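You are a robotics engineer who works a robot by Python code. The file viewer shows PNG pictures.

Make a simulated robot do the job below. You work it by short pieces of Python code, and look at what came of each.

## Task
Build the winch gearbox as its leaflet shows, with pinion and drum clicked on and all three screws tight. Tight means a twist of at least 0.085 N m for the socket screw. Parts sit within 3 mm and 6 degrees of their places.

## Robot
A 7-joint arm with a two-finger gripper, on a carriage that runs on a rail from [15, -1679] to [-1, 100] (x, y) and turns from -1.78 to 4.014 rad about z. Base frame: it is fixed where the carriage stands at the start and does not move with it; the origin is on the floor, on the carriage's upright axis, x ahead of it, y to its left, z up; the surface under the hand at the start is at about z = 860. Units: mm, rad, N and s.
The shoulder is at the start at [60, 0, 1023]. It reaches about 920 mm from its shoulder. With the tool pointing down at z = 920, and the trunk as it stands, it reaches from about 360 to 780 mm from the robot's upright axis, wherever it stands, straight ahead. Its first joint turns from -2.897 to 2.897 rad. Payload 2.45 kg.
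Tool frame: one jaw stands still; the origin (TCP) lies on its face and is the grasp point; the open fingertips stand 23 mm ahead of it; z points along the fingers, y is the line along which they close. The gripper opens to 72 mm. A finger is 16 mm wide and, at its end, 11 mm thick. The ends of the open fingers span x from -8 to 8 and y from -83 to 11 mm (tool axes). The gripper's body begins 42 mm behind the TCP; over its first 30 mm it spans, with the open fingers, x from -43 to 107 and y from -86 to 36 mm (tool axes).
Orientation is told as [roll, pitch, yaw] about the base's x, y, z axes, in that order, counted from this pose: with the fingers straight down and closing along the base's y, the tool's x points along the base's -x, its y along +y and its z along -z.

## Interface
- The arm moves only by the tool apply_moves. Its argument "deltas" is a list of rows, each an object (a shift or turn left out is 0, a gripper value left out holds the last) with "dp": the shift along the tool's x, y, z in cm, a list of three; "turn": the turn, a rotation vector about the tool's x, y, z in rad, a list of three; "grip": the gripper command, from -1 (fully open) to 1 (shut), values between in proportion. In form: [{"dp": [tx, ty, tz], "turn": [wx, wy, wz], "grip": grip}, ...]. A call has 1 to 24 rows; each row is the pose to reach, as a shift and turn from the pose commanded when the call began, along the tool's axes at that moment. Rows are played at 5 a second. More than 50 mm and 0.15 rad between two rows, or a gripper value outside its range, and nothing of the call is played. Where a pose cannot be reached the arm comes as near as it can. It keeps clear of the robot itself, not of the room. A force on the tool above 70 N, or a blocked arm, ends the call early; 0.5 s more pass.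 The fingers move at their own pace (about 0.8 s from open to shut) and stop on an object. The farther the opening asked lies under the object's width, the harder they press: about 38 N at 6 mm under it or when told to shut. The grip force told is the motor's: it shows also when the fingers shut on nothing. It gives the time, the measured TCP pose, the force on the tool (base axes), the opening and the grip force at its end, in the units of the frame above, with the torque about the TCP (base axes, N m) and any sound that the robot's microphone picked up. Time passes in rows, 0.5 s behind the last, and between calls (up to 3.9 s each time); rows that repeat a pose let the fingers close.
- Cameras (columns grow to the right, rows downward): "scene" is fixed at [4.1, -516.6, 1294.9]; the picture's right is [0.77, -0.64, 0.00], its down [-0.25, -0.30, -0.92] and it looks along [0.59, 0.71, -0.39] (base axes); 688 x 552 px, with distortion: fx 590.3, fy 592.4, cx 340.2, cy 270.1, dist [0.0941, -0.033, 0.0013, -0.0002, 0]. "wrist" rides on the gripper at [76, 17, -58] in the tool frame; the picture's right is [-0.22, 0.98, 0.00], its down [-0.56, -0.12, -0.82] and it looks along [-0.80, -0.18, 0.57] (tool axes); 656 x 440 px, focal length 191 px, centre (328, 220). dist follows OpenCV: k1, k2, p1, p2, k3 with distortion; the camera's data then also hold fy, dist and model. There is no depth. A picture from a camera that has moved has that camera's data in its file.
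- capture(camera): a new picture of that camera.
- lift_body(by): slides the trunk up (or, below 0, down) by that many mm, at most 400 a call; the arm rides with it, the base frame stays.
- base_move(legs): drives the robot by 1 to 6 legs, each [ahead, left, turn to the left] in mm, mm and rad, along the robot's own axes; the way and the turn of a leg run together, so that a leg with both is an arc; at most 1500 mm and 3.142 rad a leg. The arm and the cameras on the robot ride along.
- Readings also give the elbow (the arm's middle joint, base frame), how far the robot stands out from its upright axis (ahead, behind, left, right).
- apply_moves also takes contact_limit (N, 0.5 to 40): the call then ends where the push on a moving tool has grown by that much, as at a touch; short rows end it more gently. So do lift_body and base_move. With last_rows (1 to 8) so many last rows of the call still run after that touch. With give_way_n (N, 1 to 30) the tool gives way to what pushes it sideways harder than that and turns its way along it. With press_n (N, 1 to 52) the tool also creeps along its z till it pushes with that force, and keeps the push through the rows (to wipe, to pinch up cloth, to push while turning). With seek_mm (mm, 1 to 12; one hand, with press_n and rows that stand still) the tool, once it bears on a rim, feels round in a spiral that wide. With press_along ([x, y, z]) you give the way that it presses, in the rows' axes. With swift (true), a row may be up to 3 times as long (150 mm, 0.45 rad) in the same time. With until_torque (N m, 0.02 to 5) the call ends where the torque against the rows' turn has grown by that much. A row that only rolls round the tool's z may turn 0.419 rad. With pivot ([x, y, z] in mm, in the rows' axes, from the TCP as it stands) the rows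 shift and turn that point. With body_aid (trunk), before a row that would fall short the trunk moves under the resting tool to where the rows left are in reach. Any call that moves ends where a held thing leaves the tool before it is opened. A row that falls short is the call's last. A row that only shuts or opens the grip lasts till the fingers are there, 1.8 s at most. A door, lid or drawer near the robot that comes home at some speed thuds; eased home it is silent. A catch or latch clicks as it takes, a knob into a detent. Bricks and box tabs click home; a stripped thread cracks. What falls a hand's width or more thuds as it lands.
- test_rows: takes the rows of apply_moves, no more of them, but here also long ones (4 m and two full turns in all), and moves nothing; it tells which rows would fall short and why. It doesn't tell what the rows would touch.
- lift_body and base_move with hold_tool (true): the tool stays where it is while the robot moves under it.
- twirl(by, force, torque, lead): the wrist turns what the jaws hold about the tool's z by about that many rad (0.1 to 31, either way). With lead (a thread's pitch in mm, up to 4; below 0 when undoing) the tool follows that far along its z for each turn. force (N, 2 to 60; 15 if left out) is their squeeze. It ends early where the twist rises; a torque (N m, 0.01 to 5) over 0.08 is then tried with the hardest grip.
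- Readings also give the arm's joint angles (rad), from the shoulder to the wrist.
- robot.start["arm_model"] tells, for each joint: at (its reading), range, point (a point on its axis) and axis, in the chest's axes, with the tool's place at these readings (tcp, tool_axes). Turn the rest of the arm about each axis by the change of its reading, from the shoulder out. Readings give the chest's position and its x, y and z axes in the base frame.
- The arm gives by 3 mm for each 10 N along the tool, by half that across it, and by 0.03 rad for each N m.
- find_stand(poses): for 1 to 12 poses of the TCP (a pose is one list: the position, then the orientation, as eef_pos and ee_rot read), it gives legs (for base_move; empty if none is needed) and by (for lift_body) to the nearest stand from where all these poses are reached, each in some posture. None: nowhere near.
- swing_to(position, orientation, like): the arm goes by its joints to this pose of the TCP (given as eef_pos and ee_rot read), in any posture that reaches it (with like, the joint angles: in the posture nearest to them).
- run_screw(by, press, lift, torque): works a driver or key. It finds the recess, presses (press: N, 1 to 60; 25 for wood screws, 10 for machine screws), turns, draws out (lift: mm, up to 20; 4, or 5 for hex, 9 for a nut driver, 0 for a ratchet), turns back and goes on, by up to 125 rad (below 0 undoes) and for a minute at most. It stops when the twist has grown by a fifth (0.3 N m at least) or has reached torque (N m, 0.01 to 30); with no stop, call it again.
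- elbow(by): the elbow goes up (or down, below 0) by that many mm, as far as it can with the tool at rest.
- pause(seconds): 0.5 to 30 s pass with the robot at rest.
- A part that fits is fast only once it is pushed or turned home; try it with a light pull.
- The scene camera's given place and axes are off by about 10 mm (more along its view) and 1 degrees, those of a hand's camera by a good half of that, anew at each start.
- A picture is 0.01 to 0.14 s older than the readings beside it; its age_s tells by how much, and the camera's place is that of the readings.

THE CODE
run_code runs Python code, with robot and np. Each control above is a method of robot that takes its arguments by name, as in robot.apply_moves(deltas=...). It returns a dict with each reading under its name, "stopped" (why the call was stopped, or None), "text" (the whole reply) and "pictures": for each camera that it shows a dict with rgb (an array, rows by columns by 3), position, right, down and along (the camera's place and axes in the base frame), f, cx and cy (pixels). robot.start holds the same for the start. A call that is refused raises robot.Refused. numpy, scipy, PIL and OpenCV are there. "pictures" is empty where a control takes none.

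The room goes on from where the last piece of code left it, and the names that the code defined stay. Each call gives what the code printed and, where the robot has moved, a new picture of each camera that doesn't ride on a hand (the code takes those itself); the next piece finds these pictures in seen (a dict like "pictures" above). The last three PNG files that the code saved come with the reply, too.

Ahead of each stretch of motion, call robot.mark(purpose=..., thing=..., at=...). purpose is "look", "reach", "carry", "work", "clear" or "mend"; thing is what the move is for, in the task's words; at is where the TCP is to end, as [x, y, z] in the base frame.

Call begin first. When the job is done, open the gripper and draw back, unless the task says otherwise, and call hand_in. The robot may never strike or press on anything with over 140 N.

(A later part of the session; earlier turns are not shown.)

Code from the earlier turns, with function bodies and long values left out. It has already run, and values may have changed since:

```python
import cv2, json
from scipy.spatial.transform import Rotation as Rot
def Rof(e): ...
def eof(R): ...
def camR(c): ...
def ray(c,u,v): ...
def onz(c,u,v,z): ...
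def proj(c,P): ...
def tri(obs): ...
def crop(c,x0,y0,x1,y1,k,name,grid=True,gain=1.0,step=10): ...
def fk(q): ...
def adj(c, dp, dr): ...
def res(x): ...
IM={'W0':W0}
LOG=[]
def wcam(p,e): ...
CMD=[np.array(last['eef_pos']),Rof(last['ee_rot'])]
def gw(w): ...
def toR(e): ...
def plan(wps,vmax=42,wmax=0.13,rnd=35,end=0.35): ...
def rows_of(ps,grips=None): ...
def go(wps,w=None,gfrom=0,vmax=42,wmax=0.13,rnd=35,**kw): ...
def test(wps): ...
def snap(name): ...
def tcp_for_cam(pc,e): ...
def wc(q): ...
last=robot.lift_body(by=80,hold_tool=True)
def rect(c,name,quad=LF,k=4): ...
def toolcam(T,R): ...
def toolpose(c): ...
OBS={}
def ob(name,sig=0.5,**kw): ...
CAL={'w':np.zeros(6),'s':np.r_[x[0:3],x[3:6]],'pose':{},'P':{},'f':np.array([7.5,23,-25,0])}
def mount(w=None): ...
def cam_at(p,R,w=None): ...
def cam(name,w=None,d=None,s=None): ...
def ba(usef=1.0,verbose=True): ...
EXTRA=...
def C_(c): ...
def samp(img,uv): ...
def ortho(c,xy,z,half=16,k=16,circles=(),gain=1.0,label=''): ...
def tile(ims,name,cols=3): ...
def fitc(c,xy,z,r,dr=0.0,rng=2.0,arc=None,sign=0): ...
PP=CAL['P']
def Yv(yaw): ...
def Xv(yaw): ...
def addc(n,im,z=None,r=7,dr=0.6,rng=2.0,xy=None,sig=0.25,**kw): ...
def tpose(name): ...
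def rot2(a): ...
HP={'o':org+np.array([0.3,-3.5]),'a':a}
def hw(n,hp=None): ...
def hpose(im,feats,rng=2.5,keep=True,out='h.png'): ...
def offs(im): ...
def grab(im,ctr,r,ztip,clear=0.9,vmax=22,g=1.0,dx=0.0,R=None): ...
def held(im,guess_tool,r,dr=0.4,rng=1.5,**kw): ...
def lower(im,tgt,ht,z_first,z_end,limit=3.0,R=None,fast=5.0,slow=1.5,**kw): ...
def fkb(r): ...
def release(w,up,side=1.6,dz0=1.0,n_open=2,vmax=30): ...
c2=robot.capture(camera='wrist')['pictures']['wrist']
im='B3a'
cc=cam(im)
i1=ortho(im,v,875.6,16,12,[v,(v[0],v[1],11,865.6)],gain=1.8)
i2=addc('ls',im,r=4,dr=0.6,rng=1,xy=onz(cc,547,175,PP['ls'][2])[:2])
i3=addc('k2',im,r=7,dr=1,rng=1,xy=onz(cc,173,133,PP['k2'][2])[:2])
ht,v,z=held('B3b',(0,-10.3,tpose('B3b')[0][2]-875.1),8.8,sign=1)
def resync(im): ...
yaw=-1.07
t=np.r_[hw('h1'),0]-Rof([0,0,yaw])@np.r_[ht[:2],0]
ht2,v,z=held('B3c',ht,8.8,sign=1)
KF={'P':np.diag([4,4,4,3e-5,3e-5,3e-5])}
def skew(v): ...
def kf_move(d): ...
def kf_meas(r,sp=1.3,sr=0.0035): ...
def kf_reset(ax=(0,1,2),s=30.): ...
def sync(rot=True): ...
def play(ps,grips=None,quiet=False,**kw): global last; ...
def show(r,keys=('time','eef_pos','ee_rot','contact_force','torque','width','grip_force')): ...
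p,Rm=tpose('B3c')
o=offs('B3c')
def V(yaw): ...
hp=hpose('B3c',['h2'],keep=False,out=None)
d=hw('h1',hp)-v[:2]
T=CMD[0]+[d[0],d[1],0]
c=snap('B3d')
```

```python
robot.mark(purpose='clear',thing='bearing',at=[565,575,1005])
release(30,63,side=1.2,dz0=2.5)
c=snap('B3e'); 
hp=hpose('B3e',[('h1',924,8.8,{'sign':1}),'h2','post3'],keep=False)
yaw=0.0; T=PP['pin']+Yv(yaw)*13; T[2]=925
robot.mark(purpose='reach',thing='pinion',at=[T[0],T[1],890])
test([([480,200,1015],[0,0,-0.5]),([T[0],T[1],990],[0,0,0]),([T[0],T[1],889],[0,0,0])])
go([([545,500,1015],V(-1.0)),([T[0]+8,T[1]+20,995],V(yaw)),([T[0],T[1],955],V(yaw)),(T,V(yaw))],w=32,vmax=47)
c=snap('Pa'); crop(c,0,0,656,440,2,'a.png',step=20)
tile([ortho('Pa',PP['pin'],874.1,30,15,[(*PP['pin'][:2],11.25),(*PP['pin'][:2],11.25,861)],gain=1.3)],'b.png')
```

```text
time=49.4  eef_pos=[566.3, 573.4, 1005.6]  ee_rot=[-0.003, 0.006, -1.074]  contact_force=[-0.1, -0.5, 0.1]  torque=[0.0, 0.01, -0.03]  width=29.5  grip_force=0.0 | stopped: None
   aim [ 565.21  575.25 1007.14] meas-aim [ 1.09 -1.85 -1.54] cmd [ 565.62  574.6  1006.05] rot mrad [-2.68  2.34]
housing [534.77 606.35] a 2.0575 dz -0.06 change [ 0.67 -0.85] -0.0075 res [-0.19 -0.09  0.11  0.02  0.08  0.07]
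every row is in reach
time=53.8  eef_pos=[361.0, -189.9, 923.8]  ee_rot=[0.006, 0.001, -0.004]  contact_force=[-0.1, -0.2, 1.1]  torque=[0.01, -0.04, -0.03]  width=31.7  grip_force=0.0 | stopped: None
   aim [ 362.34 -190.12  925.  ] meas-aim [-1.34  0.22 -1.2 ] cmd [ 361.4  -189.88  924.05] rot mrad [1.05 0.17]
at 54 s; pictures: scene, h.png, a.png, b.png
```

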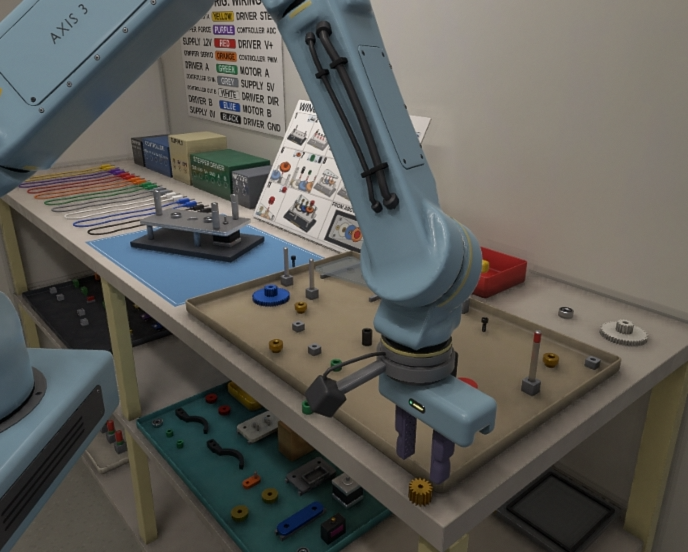

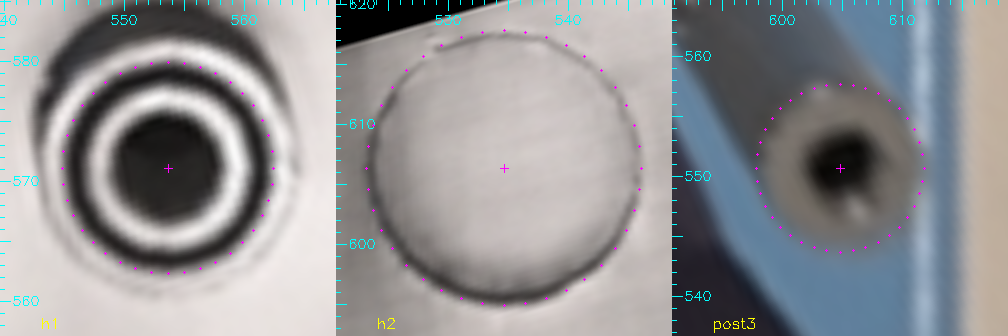

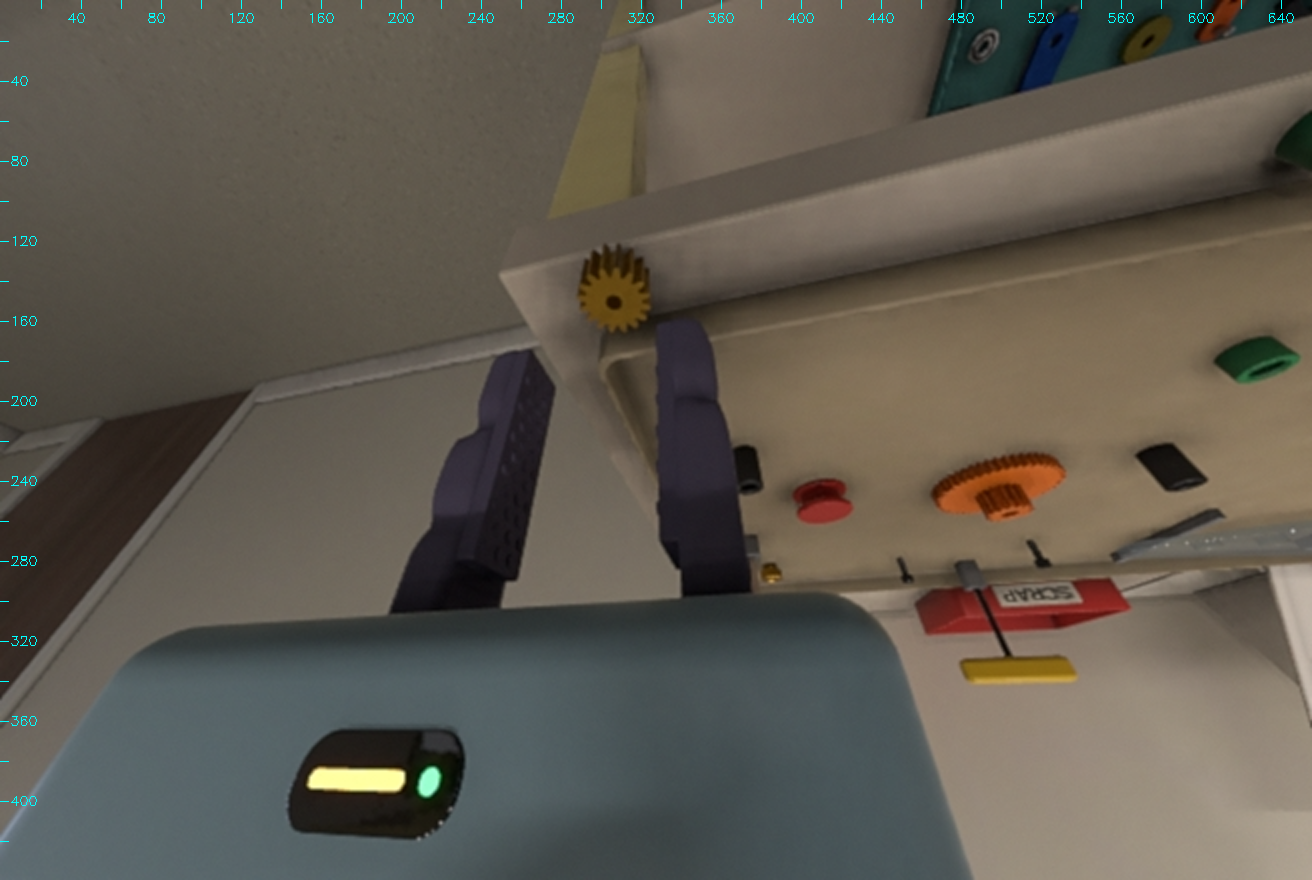

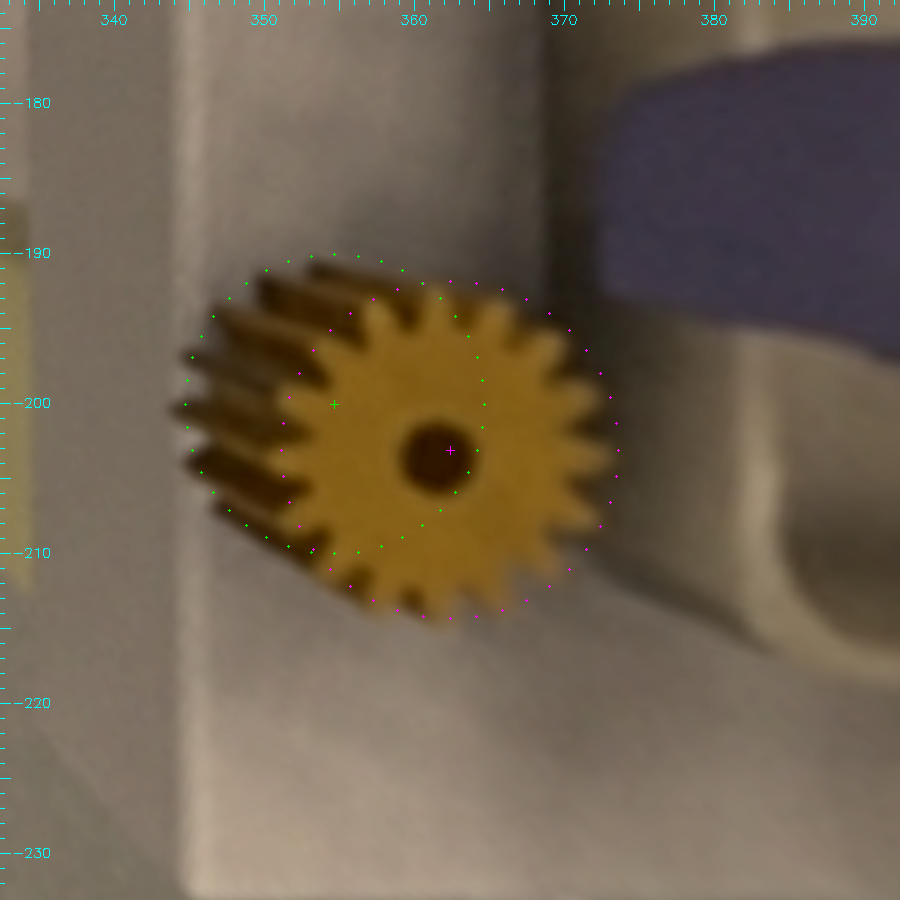

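```python
HP.update(o=np.array([534.4,607.0]),a=2.063)
v=fitc('Pa',(361.5,-203.6),874.3,2.5,dr=0.3,rng=1,sign=1); print(v)
yaw=0.196
grab('Pa',v,11.1,866.0,clear=1.5,R=V(yaw))
assert 19<last['width']<23.5
snap('Pb'); ht,v,z=held('Pb',(0,-10.5,tpose('Pb')[0][2]-874.3),2.5,dr=0.3,rng=2.5,sign=1); print(offs('Pb'))
t=np.r_[hw('mot'),0]-V(yaw)@np.r_[ht[:2],0]; t[2]=932.6+14+ht[2]+14
robot.mark(purpose='carry',thing='pinion',at=[t[0],t[1],932.6+ht[2]])
p=CMD[0].copy()
go([([p[0],p[1]+3,940],V(yaw)),([p[0]+30,p[1]+100,1000],V(yaw)),([t[0],t[1],1020],V(yaw)),(t,V(yaw))],vmax=47,rnd=25)
c=snap('Pc'); crop(c,0,0,656,440,2,'a.png',step=20)
ht2,v,z=held('Pc',ht,2.5,dr=0.3,sign=1)
hp=hpose('Pc',['post2',('h1',924,8.8,{'sign':1}),'post3'],keep=False,rng=3.5)
m_=hw('mot',hp); print(m_,m_-v[:2],offs('Pc'))
tile([ortho('Pc',m_,932.6+hp['dz'],16,16,[(*m_,2.5)],gain=1.3),ortho('Pc',v,z,16,16,[v,(v[0],v[1],11.25),(v[0],v[1],11.25,z-14)],gain=1.3)],'b.png')
```

```text
[ 361.41 -203.64    2.39]
time=55.4  eef_pos=[358.9, -191.2, 888.3]  ee_rot=[0.005, 0.001, 0.193]  contact_force=[-0.3, 0.3, -0.3]  torque=[0.02, -0.01, 0.01]  width=17.6  grip_force=37.5 | stopped: None
   > mean force: [0.42, 0.28, -0.06]
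   aim [ 360.28 -192.92  890.11] meas-aim [-1.38  1.72 -1.81] cmd [ 359.65 -192.43  889.33] rot mrad [0.89 0.16]
Traceback (most recent call last):
  File "code37", line 6, in <module>
    assert 19<last['width']<23.5
           ^^^^^^^^^^^^^^^^^^^^^
AssertionError
at 55 s; pictures: scene
```

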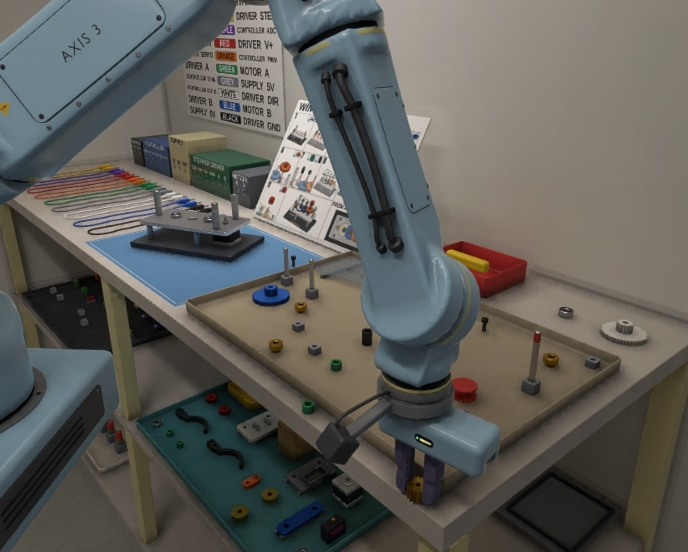

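```python
c=snap('Pb'); crop(c,260,120,370,220,8,'a.png',gain=1.5)
ht,v,z=held('Pb',(0,-9,tpose('Pb')[0][2]-874.3),2.5,dr=0.3,rng=2.5,sign=1); print(offs('Pb'))
tile([ortho('Pb',v,z,18,20,[v,(v[0],v[1],11.25),(v[0],v[1],11.25,z-14)],gain=1.5)],'b.png')
```

```text
held Pb tool [-0.66 -8.88 14.11] r 2.49
[-0.49  0.38 -0.92]
at 55 s; pictures: a.png, b.png
```

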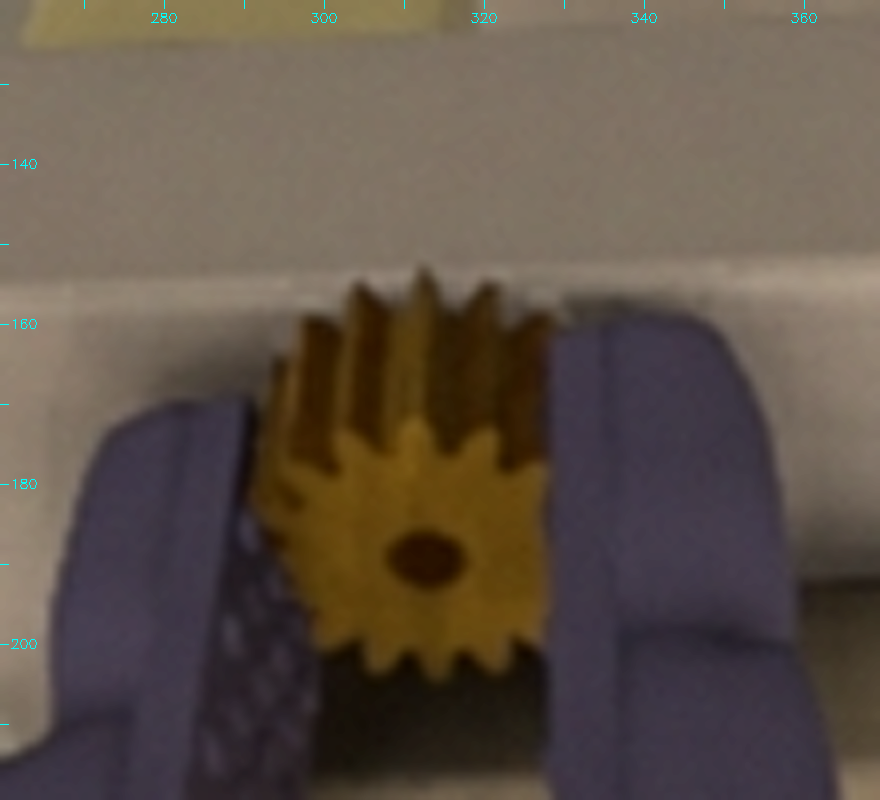

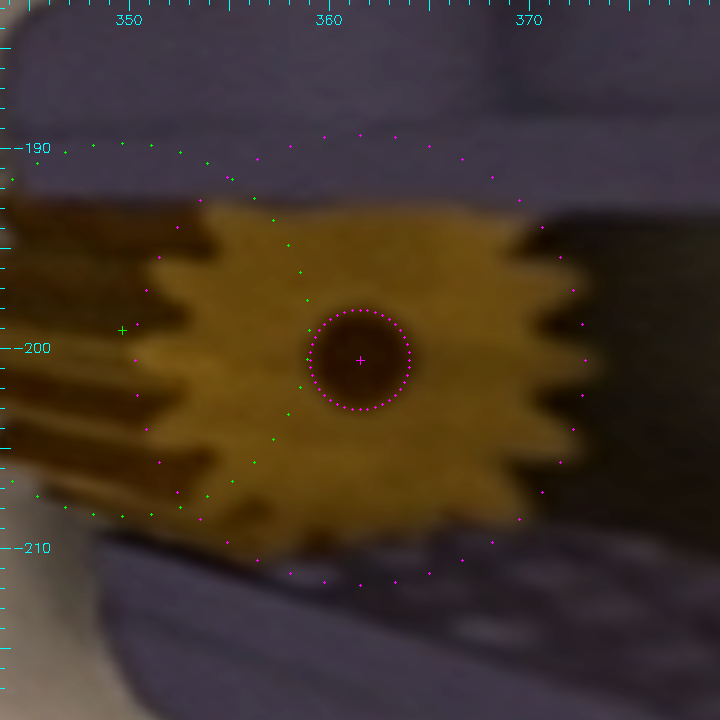

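```python
t=np.r_[hw('mot'),0]-V(yaw)@np.r_[ht[:2],0]; t[2]=932.6+14+ht[2]+12
robot.mark(purpose='carry',thing='pinion',at=[t[0],t[1],932.6+ht[2]])
p=CMD[0].copy()
go([([p[0],p[1]+3,940],V(yaw)),([p[0]+30,p[1]+100,1000],V(yaw)),([t[0],t[1],1022],V(yaw)),(t,V(yaw))],vmax=47,rnd=25)
c=snap('Pc'); crop(c,0,0,656,440,2,'a.png',step=20)
ht2,v,z=held('Pc',ht,2.5,dr=0.3,sign=1)
hp=hpose('Pc',['post2',('h1',924,8.8,{'sign':1}),'post3'],keep=False,rng=3.5)
m_=hw('mot',hp); print(m_,m_-v[:2],offs('Pc'))
tile([ortho('Pc',m_,932.6+hp['dz'],16,16,[(*m_,2.5)],gain=1.3),ortho('Pc',v,z,16,16,[v,(v[0],v[1],11.25),(v[0],v[1],11.25,z-14)],gain=1.3)],'b.png')
```

```text
time=60.1  eef_pos=[569.7, 547.0, 973.2]  ee_rot=[0.005, 0.001, 0.193]  contact_force=[-0.5, -0.3, -0.9]  torque=[0.02, -0.02, 0.0]  width=17.3  grip_force=38.0 | stopped: None
   aim [569.83 545.08 972.71] meas-aim [-0.13  1.92  0.49] cmd [569.84 545.41 972.94] rot mrad [0.49 0.22]
held Pc tool [-0.73 -8.79 14.11] r 2.33
housing [533.62 604.82] a 2.1141 dz -8.46 change [-0.78 -2.18] 0.0511 res [-1.06  2.81 -2.16 -3.24  3.22  0.43]
[574.98 536.34] [ 3.14 -2.13] [-0.39  1.48  0.31]
at 60 s; pictures: scene, a.png, h.png, b.png
```

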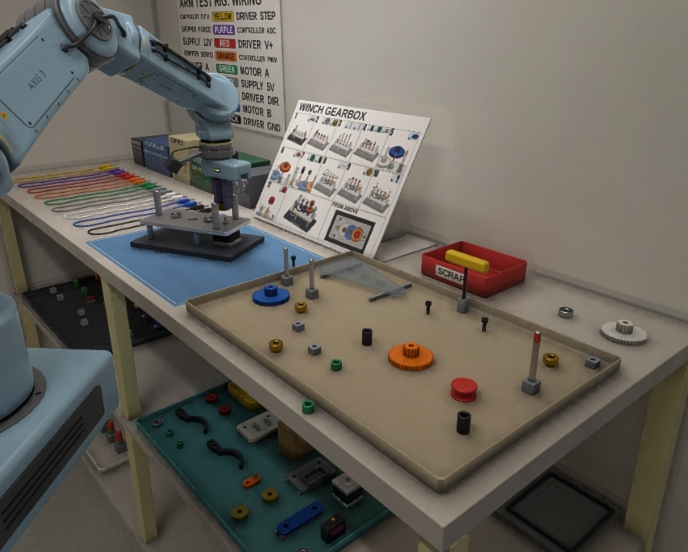

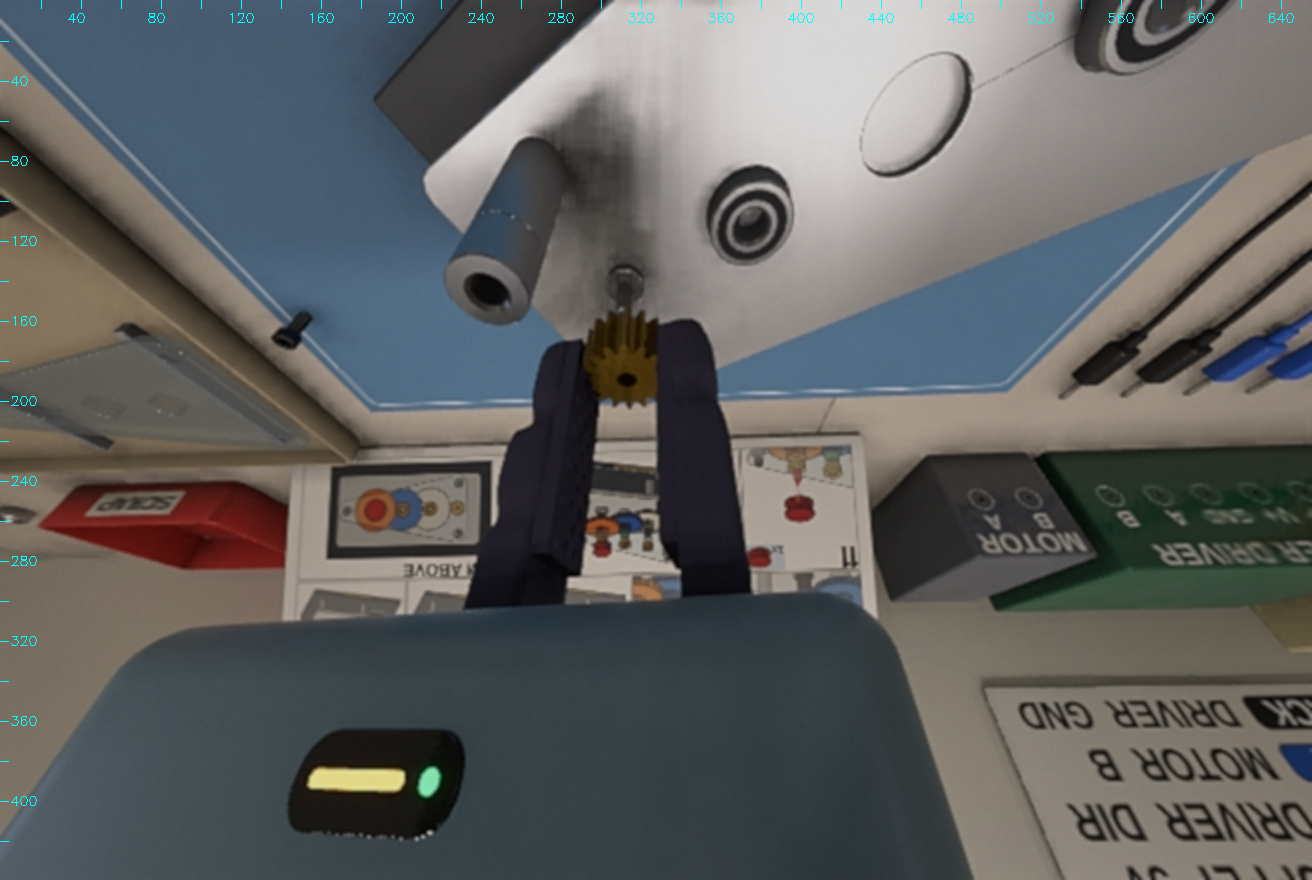

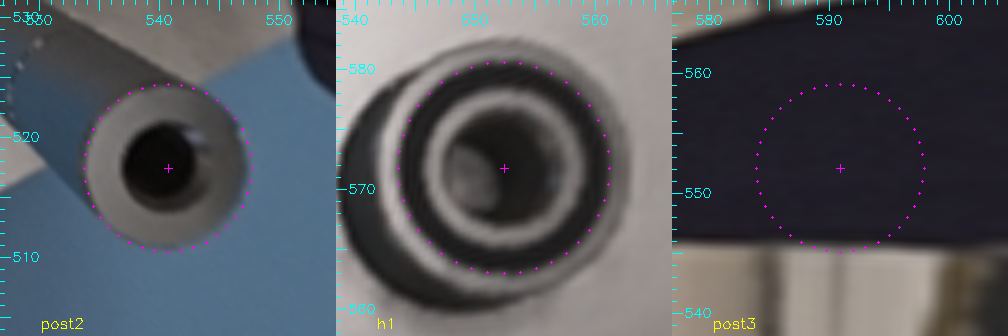

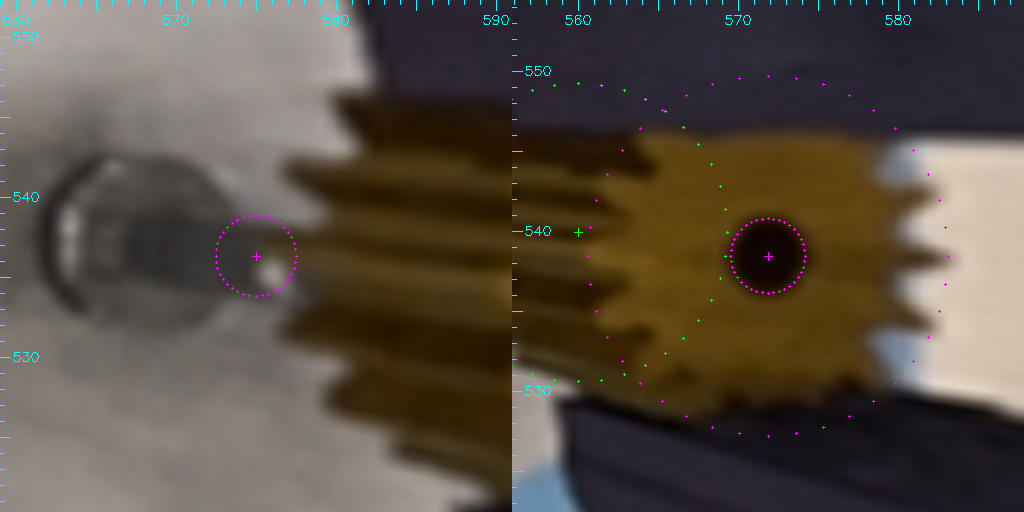

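```python
BRG=lambda n:(n,924,8.8,{'sign':1})
hp=hpose('Pc',['post2',BRG('h1'),'h2'],keep=False,rng=2.5,out=None)
m_=hw('mot',hp); d=m_-v[:2]; print(m_,d)
i1=ortho('Pc',m_,932.6+hp['dz'],12,20,[(*m_,2.5),(*m_,5.7,918.5)],gain=1.3)
zb=tpose('Pc')[0][2]-ht[2]-13.6; drop=zb-(932.6+hp['dz'])-1.5; print('drop',drop)
T=CMD[0]+[d[0],d[1],-drop]
go([(T,V(yaw))],vmax=5)
c=snap('Pd')
ht2,v,z=held('Pd',ht,2.5,dr=0.3,sign=1)
hp=hpose('Pd',['post2',BRG('h1'),'h2'],keep=False,rng=2.5)
m_=hw('mot',hp); print(m_,m_-v[:2],offs('Pd'))
tile([i1,ortho('Pd',m_,932.6+hp['dz'],12,20,[(*m_,2.5),(*m_,5.7,918.5)],gain=1.3)],'b.png')
```

```text
housing [533.11 606.76] a 2.0697 dz 0.08 change [-1.29 -0.24] 0.0067 res [ 0.04  0.05 -0.06 -0.14  0.02  0.09]
[571.39 536.51] [-0.45 -1.96]
drop 11.354009843964718
time=61.2  eef_pos=[569.9, 544.0, 960.6]  ee_rot=[0.005, 0.001, 0.193]  contact_force=[-0.1, 1.2, 0.2]  torque=[-0.03, 0.02, 0.0]  width=17.3  grip_force=38.6 | stopped: None
   aim [569.39 543.44 961.59] meas-aim [ 0.51  0.56 -0.99] cmd [569.52 543.52 961.42] rot mrad [0.29 0.31]
held Pd tool [-0.77 -8.78 14.11] r 2.37
housing [534.06 607.13] a 2.0653 dz -0.32 change [-0.34  0.13] 0.0023 res [ 0.07 -0.   -0.13 -0.09  0.07  0.09]
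[572.04 536.71] [-0.15  1.03] [ 0.23  0.57 -0.12]
at 61 s; pictures: scene, h.png, b.png
```

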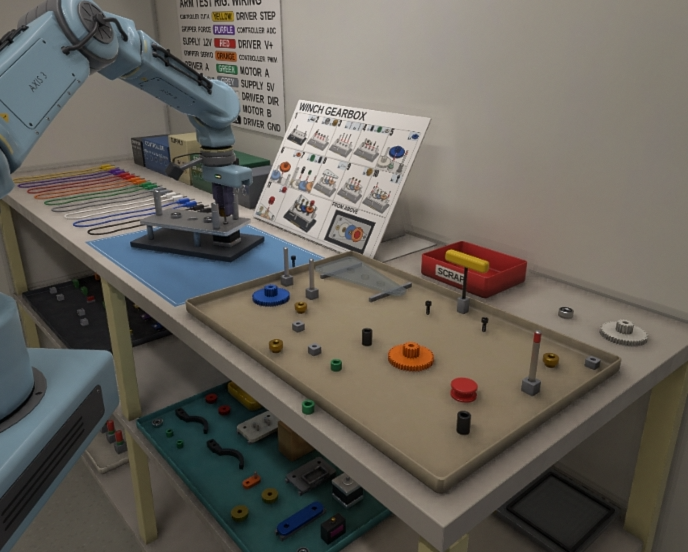

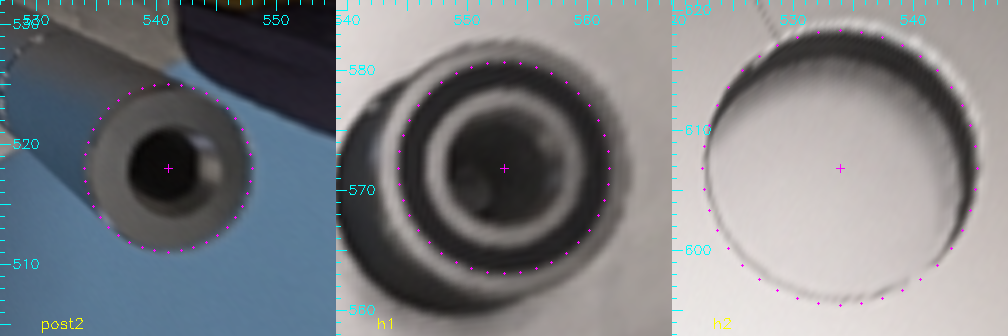

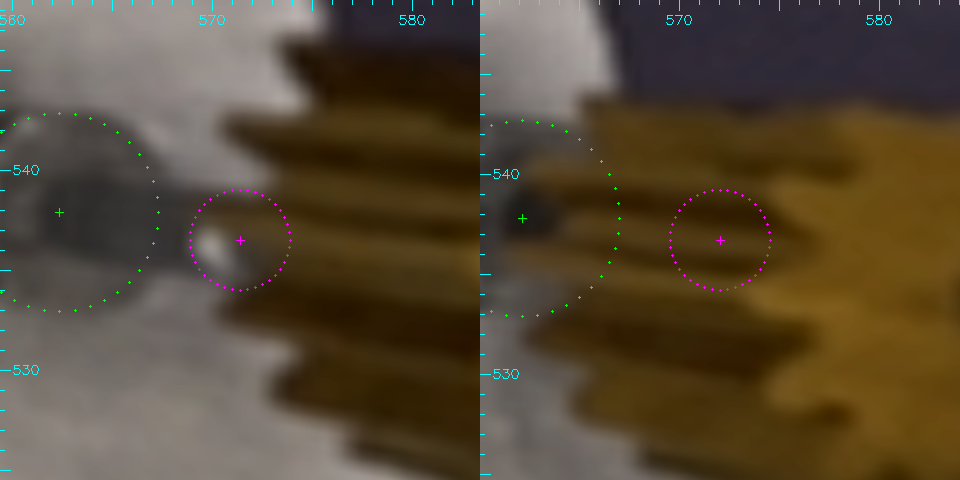

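```python
robot.mark(purpose='work',thing='pinion (press it on till it clicks)',at=[569.7,544.5,946.7])
play([(CMD[0],CMD[1])]*6,press_n=25,seek_mm=2.5)
c=snap('Pe'); crop(c,260,120,370,220,8,'a.png',gain=1.5); print(last['text'])
```

```text
time=63.9  eef_pos=[569.3, 545.7, 947.3]  ee_rot=[-0.011, -0.003, 0.199]  contact_force=[-5.7, -3.3, 3.6]  torque=[-0.17, 0.08, -0.01]  width=17.7  grip_force=38.0 | stopped: stopped in row 6: it sank and bears again, or is held from two sides; the commanded pose is now the measured one
   > mean force: [-0.07, 1.16, 8.36]
   > the tool went since the first touch: [0.1, 0.6, -11.8]
   > heard: snap
   aim [569.52 543.52 961.42] meas-aim [ -0.22   2.18 -14.12] cmd [570.44 546.36 946.22] rot mrad [0.29 0.31]
time: 63.9
eef_pos: [569.3, 545.7, 947.3]
ee_rot: [-0.011, -0.003, 0.199]
contact_force: [-5.7, -3.3, 3.6]
mean force: [-0.07, 1.16, 8.36]
torque: [-0.17, 0.08, -0.01]
width: 17.7
grip_force: 38.0
joint angles: [-0.084, 1.103, -0.499, 1.079, 0.145, 1.26, -0.166]
elbow: [296.3, 419.6, 1255.5]
joints allow a turn about the tool's z of: [4.189, -3.316]
the tool went since the first touch: [0.1, 0.6, -11.8]
trunk travel left (down, up): [-585.0, 5.0]
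robot x, y, heading: [1.1, 97.6, 0.797]
stands out: [784.0, 1492.0, 237.0, 1491.0]
chest position: [-0.3, 97.6, 1101.9]
chest axes: [[0.7011, 0.7131, 0.0005], [-0.7131, 0.7011, -0.0002], [-0.0005, -0.0003, 1.0]]
heard: snap
stopped in row 6: it sank and bears again, or is held from two sides; the commanded pose is now the measured one
at 64 s; pictures: scene, a.png
```

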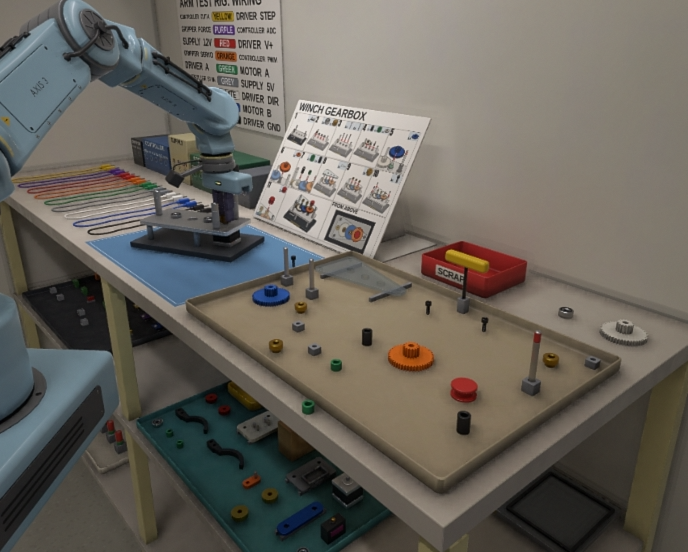

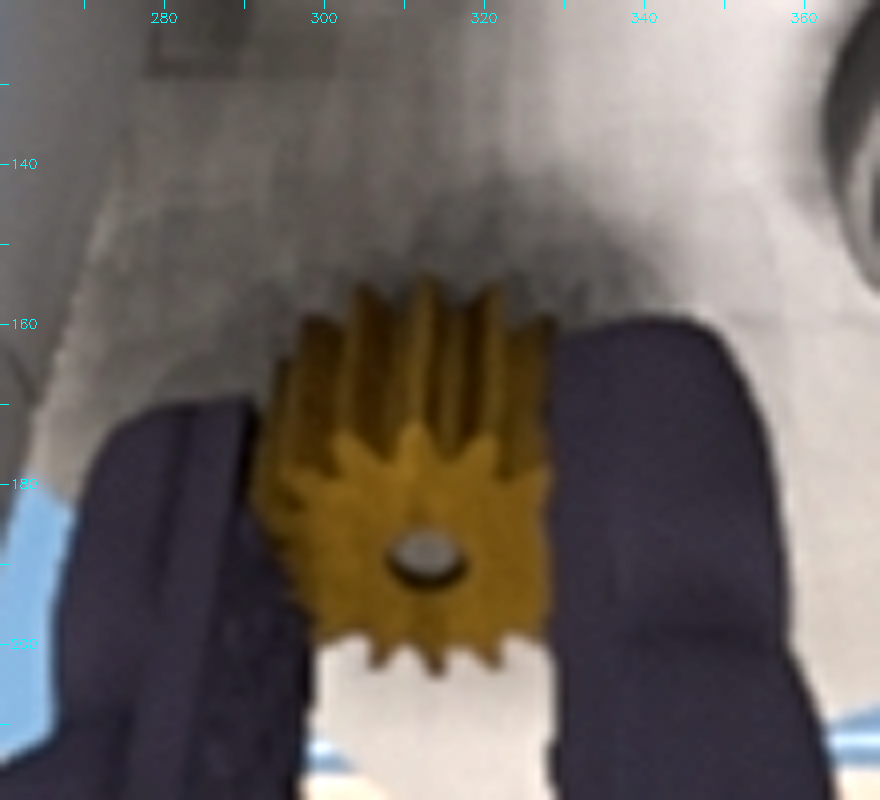

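```python
_play=play
def play(ps,grips=None,quiet=False,**kw):
    r=_play(ps,grips,quiet,**kw)
    if r['stopped'] and 'now the measured one' in r['stopped']: hard_sync()
    return r
def hard_sync():
    CMD[0]=np.array(last['eef_pos']); CMD[1]=Rof(last['ee_rot']); KF['P']=np.diag([.8,.8,.8,4e-6,4e-6,4e-6])
hard_sync()
robot.mark(purpose='work',thing='pinion (light pull to check)',at=[569.3,545.7,949])
p=CMD[0].copy(); R=CMD[1].copy()
play([(p+[-0.3,-0.2,h],R) for h in (1,2,3,3.5)],contact_limit=9)
c=snap('Pf'); crop(c,260,120,370,220,8,'a.png',gain=1.5)
```

```text
time=64.8  eef_pos=[569.3, 545.6, 947.3]  ee_rot=[-0.011, -0.003, 0.199]  contact_force=[-3.4, -0.4, -3.9]  torque=[-0.07, 0.07, -0.01]  width=17.4  grip_force=38.2 | stopped: None
   aim [569.  545.5 950.8] meas-aim [ 0.3  0.1 -3.5] cmd [569.02 545.51 950.62] rot mrad [-11.  -3.]
at 65 s; pictures: scene, a.png
```

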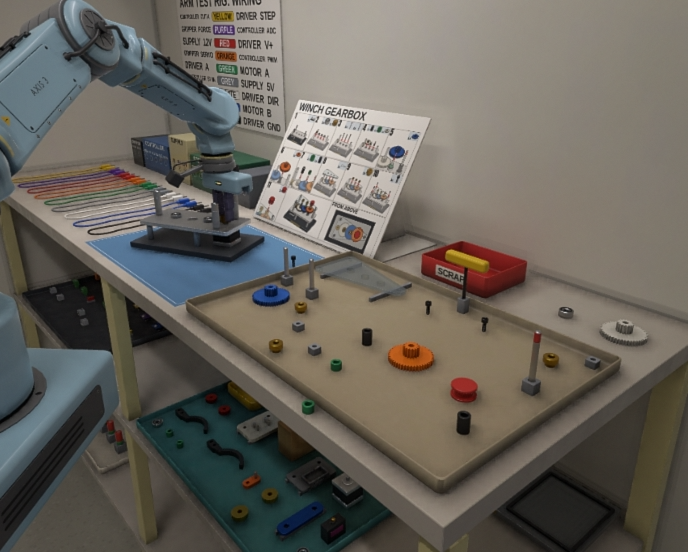

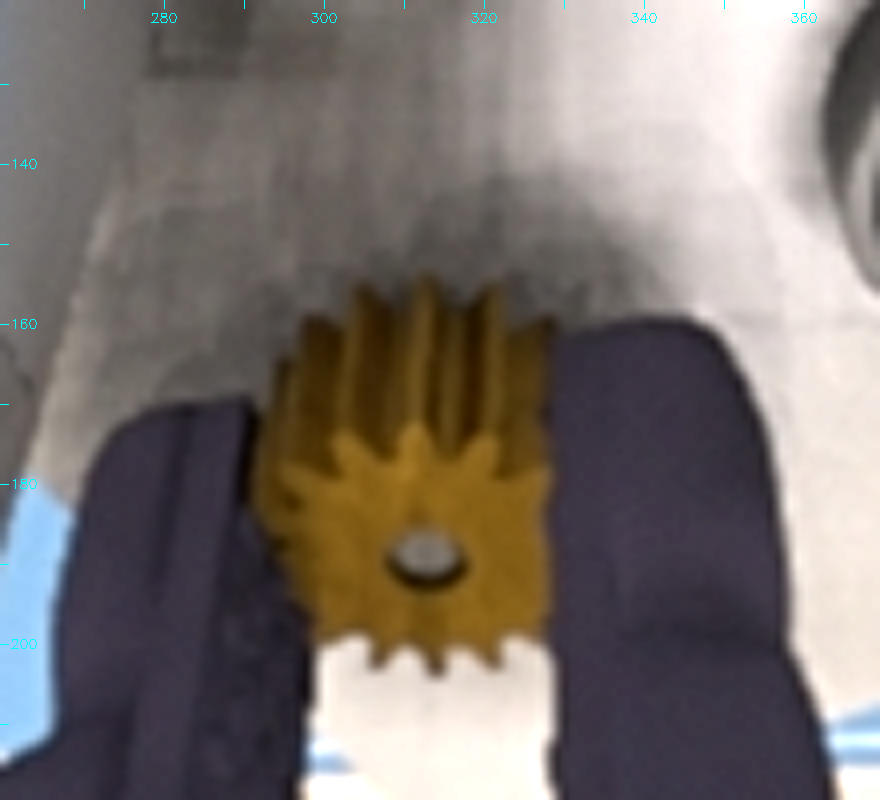

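```python
robot.mark(purpose='clear',thing='pinion',at=[569,547,1012])
release(30,62,side=2.2,dz0=-1.0)
c=snap('Pg'); hp=hpose('Pg',['post2',BRG('h1'),'h2'],keep=False,rng=2.5,out=None)
i1=ortho('Pg',hw('mot',hp),933.3,18,14,[(*hw('mot',hp),11.25)],gain=1.3)
def chest(r): 
    A=np.array(r['chest axes']).T; return np.array(r['chest position']),np.arctan2(A[1,0],A[0,0])
def drive(y,head):
    global last
    c0,h0=chest(last); x=-1+(100-y)*16/1779; D=np.array([x,y])-c0[:2]; th=head-h0
    leg=rot2(-(h0+th/2))@D/np.sinc(th/2/np.pi)
    last=robot.base_move(legs=[[float(leg[0]),float(leg[1]),float(th)]]); show(last); c1,h1=chest(last); print('   base',c1,h1)
    Rz=Rot.from_rotvec([0,0,h1-h0]).as_matrix(); CMD[0]=c1+Rz@(CMD[0]-c0); CMD[1]=Rz@CMD[1]
    M=np.zeros((6,6));M[:3,:3]=Rz;M[3:,3:]=Rz; KF['P']=M@KF['P']@M.T+np.diag([2,2,1,1e-6,1e-6,2e-6]); kf_meas(last)
robot.mark(purpose='reach',thing='bearing (far one)',at=[815,-69,890])
drive(-90,0.0)
Rt=Rof([0,-0.26,0.15]); b2=np.array([823.7,-80.2,871.0])
T=b2+[0,0,26]+Rt[:,1]*13-Rt[:,2]*23-Rt[:,0]*3
test([(T+[-20,-20,50],Rt),(T,Rt),(T-[0,0,32],Rt)])
tile([i1],'b.png')
```

```text
time=66.6  eef_pos=[569.8, 546.5, 1011.3]  ee_rot=[-0.011, -0.003, 0.199]  contact_force=[0.0, 0.1, -0.1]  torque=[-0.02, -0.05, -0.01]  width=29.3  grip_force=0.0 | stopped: None
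   aim [ 568.58  547.66 1011.6 ] meas-aim [ 1.22 -1.16 -0.3 ] cmd [ 568.98  547.29 1011.5 ] rot mrad [-10.9   -2.93]
housing [534.22 606.99] a 2.0684 dz -0.70 change [-0.18 -0.01] 0.0054 res [ 0.06 -0.1  -0.12 -0.05  0.06  0.15]
time=69.3  eef_pos=[721.3, -175.4, 1012.0]  ee_rot=[-0.009, -0.002, -0.586]  contact_force=[0.1, 0.3, -0.8]  torque=[-0.01, 0.0, 0.0]  width=29.3  grip_force=0.0 | stopped: None
   base [   1.1  -91.9 1101.4] 0.01040066506117818
every row is in reach
at 69 s; pictures: scene, b.png
```

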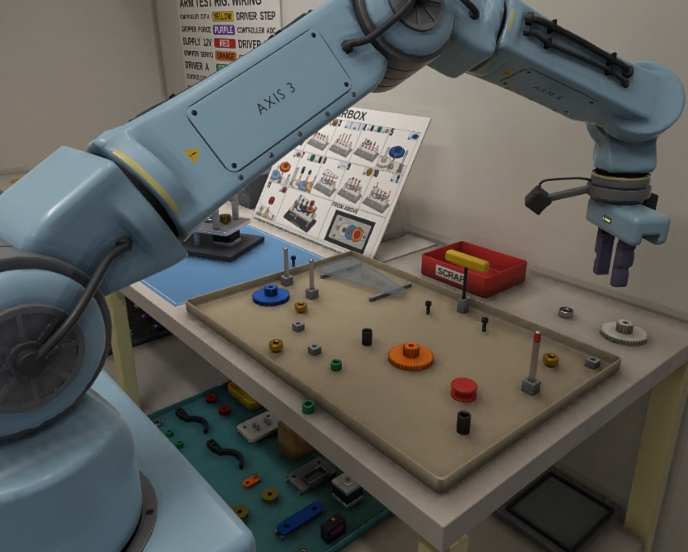

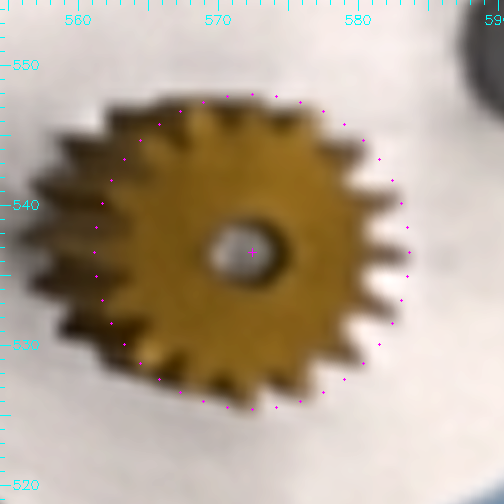

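```python
c=snap('F0'); crop(c,0,0,656,440,2,'c.png',step=20)
go([(T+[-12,-14,40],Rt),(T,Rt)],w=32,vmax=35)
c=snap('B2a'); crop(c,0,0,656,440,2,'a.png',step=20)
v=fitc('B2a',b2,871,8.8,dr=0.4,rng=5,sign=1); print(v,offs('B2a'))
tile([ortho('B2a',v,871,20,16,[v,(v[0],v[1],11,861)],gain=1.2)],'b.png')
```

```text
time=71.7  eef_pos=[820.7, -67.8, 921.3]  ee_rot=[0.001, -0.263, 0.15]  contact_force=[-0.6, 0.2, 0.5]  torque=[0.01, 0.01, -0.02]  width=31.2  grip_force=0.1 | stopped: None
   aim [818.78 -67.8  920.  ] meas-aim [ 1.92 -0.    1.3 ] cmd [819.55 -67.79 920.5 ] rot mrad [   0.28 -260.82]
[828.81 -79.73   9.17] [ 0.65 -0.51  0.66]
at 72 s; pictures: scene, c.png, a.png, b.png
```

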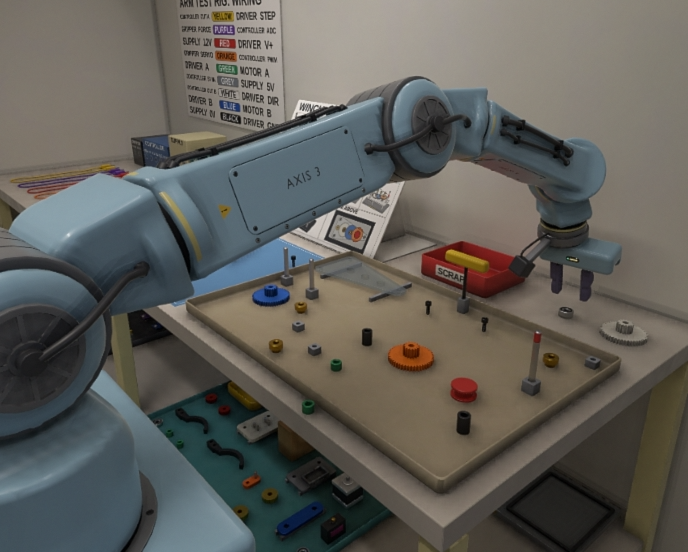

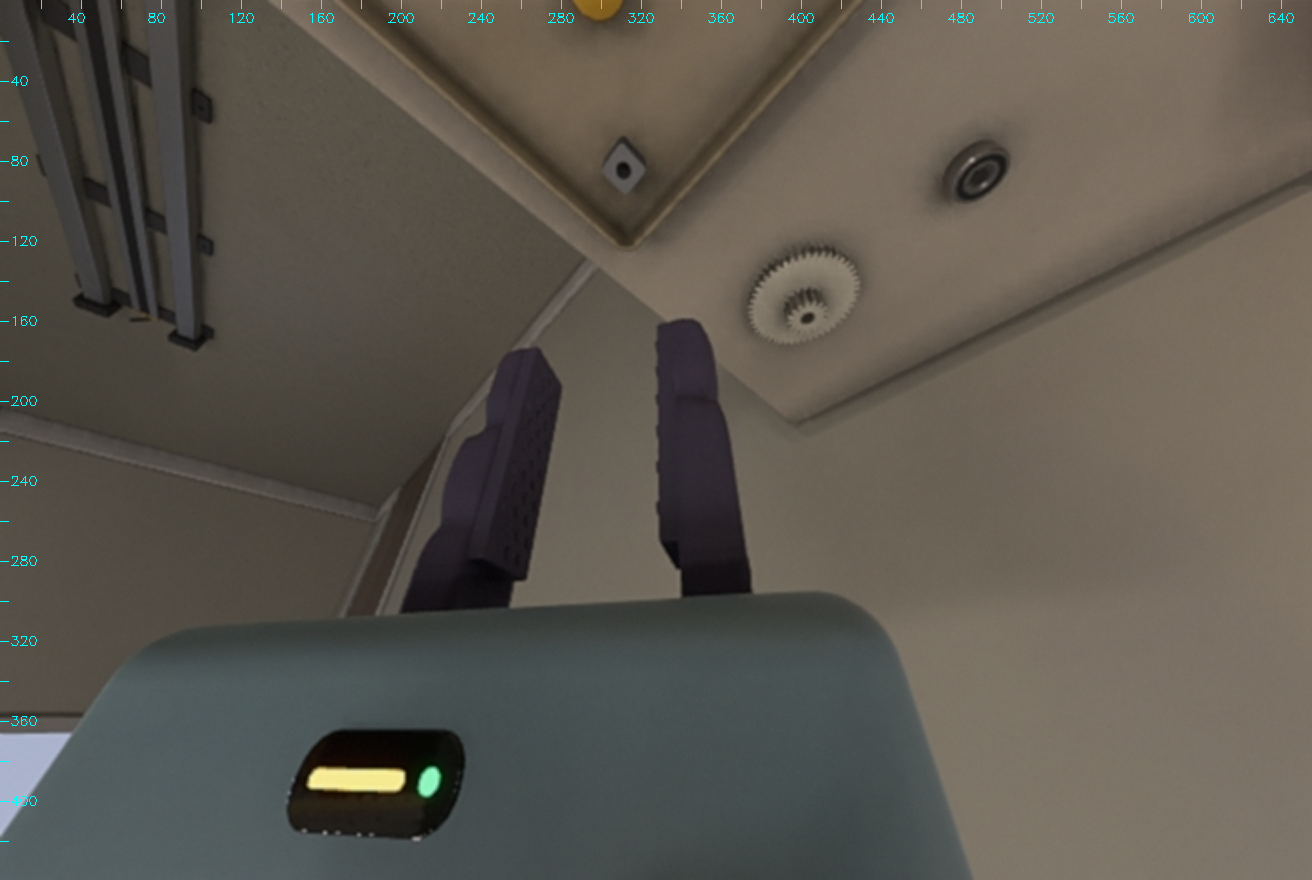

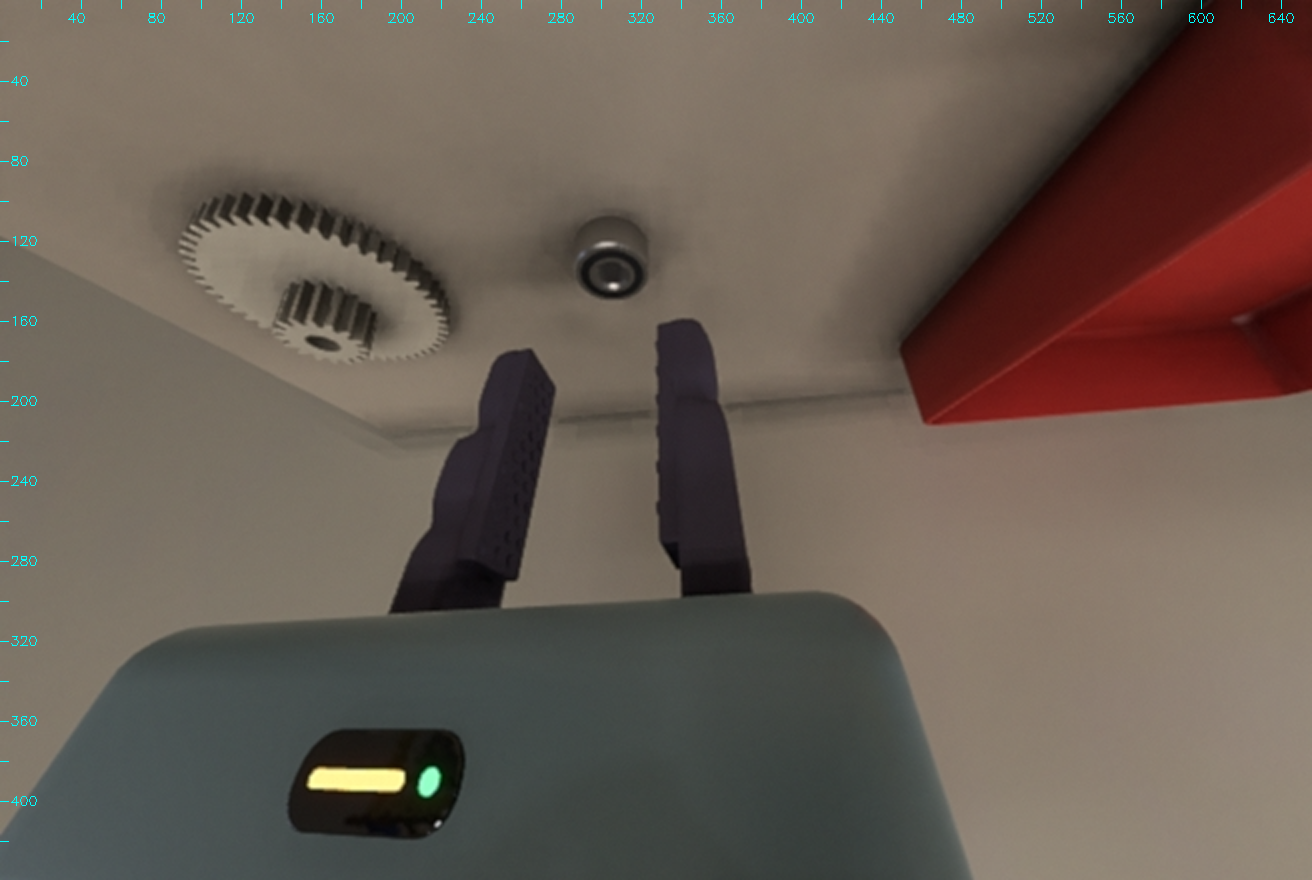

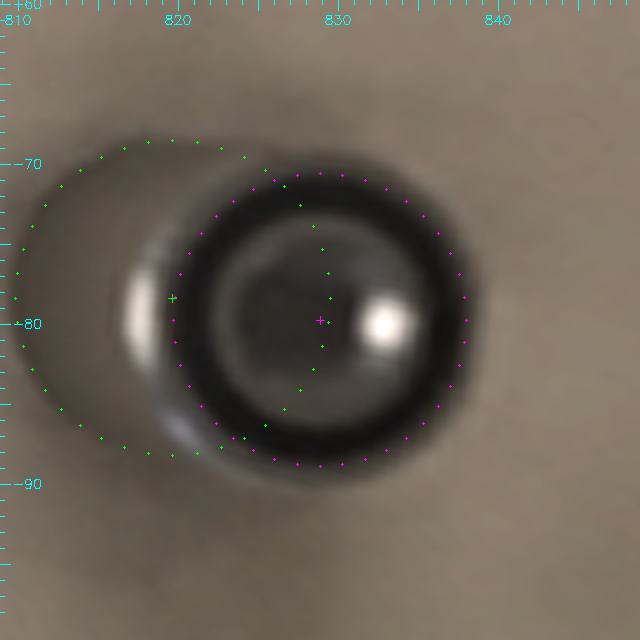

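```python
ims=[addc('b2','B2a',z=871,r=8.9,dr=0.3,rng=1,xy=v[:2],sign=1),addc('b2','F0',z=871,r=8.9,dr=0.3,rng=2,xy=onz(cam('F0'),490.5,87.3,871)[:2],sign=1)]
ims+=[addc('wh','B2a',z=880,r=4.3,dr=0.4,rng=1.5,xy=onz(cam('B2a'),161.5,171.5,880)[:2],sign=1),addc('wh','F0',z=880,r=4.3,dr=0.4,rng=1.5,xy=onz(cam('F0'),403.3,158.5,880)[:2],sign=1)]
ob('st',F0=(311.5,84.7)); ob('wh',S=(625.3,322))
EXTRA.append(lambda g:[(g('b2')[2]-g('b1')[2])/0.5,(g('b3')[2]-g('b1')[2]-4)/1.0])
ba(verbose=False); print(mount()[0])
for n in ('b2','wh','b1','b3','post2','h2','s1','s2','ls','k1','k2','or','drum'): print(n,PP[n],CAL['sd'][n])
tile(ims,'b.png',4); print(offs('B2a'))
```

```text
b2 B2a [828.8  -79.74   9.18]
b2 F0 [828.29 -79.75   9.18]
wh B2a [ 835.84 -171.66    3.96]
wh F0 [ 834.48 -168.68    3.52]
[ 65.93  13.38 -53.85]
b2 [828.32 -79.56 871.08] [0.86 0.47 0.77]
wh [ 832.41 -167.96  882.49] [0.76 0.59 0.74]
b1 [547.92 369.34 870.96] [0.35 0.55 0.62]
b3 [ 534.17 -200.07  874.64] [0.5  0.55 0.74]
post2 [581.21 562.4  968.18] [0.44 0.4  0.6 ]
h2 [551.99 646.69 916.67] [0.57 0.53 0.86]
s1 [555.19 299.23 933.13] [0.39 0.67 0.54]
s2 [555.48 226.41 933.02] [0.5  0.67 0.58]
ls [ 596.78 -169.08  946.43] [0.69 0.57 0.67]
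k1 [519.71  47.98 886.  ] [0.74 0.85 0.75]
k2 [ 470.37 -167.27  885.96] [0.57 0.49 0.7 ]
or [536.53 -22.83 887.06] [1.09 0.99 1.34]
drum [ 525.77 -122.73  879.35] [0.99 0.79 1.21]
[ 0.43 -0.38  0.55]
at 72 s; pictures: b.png
```

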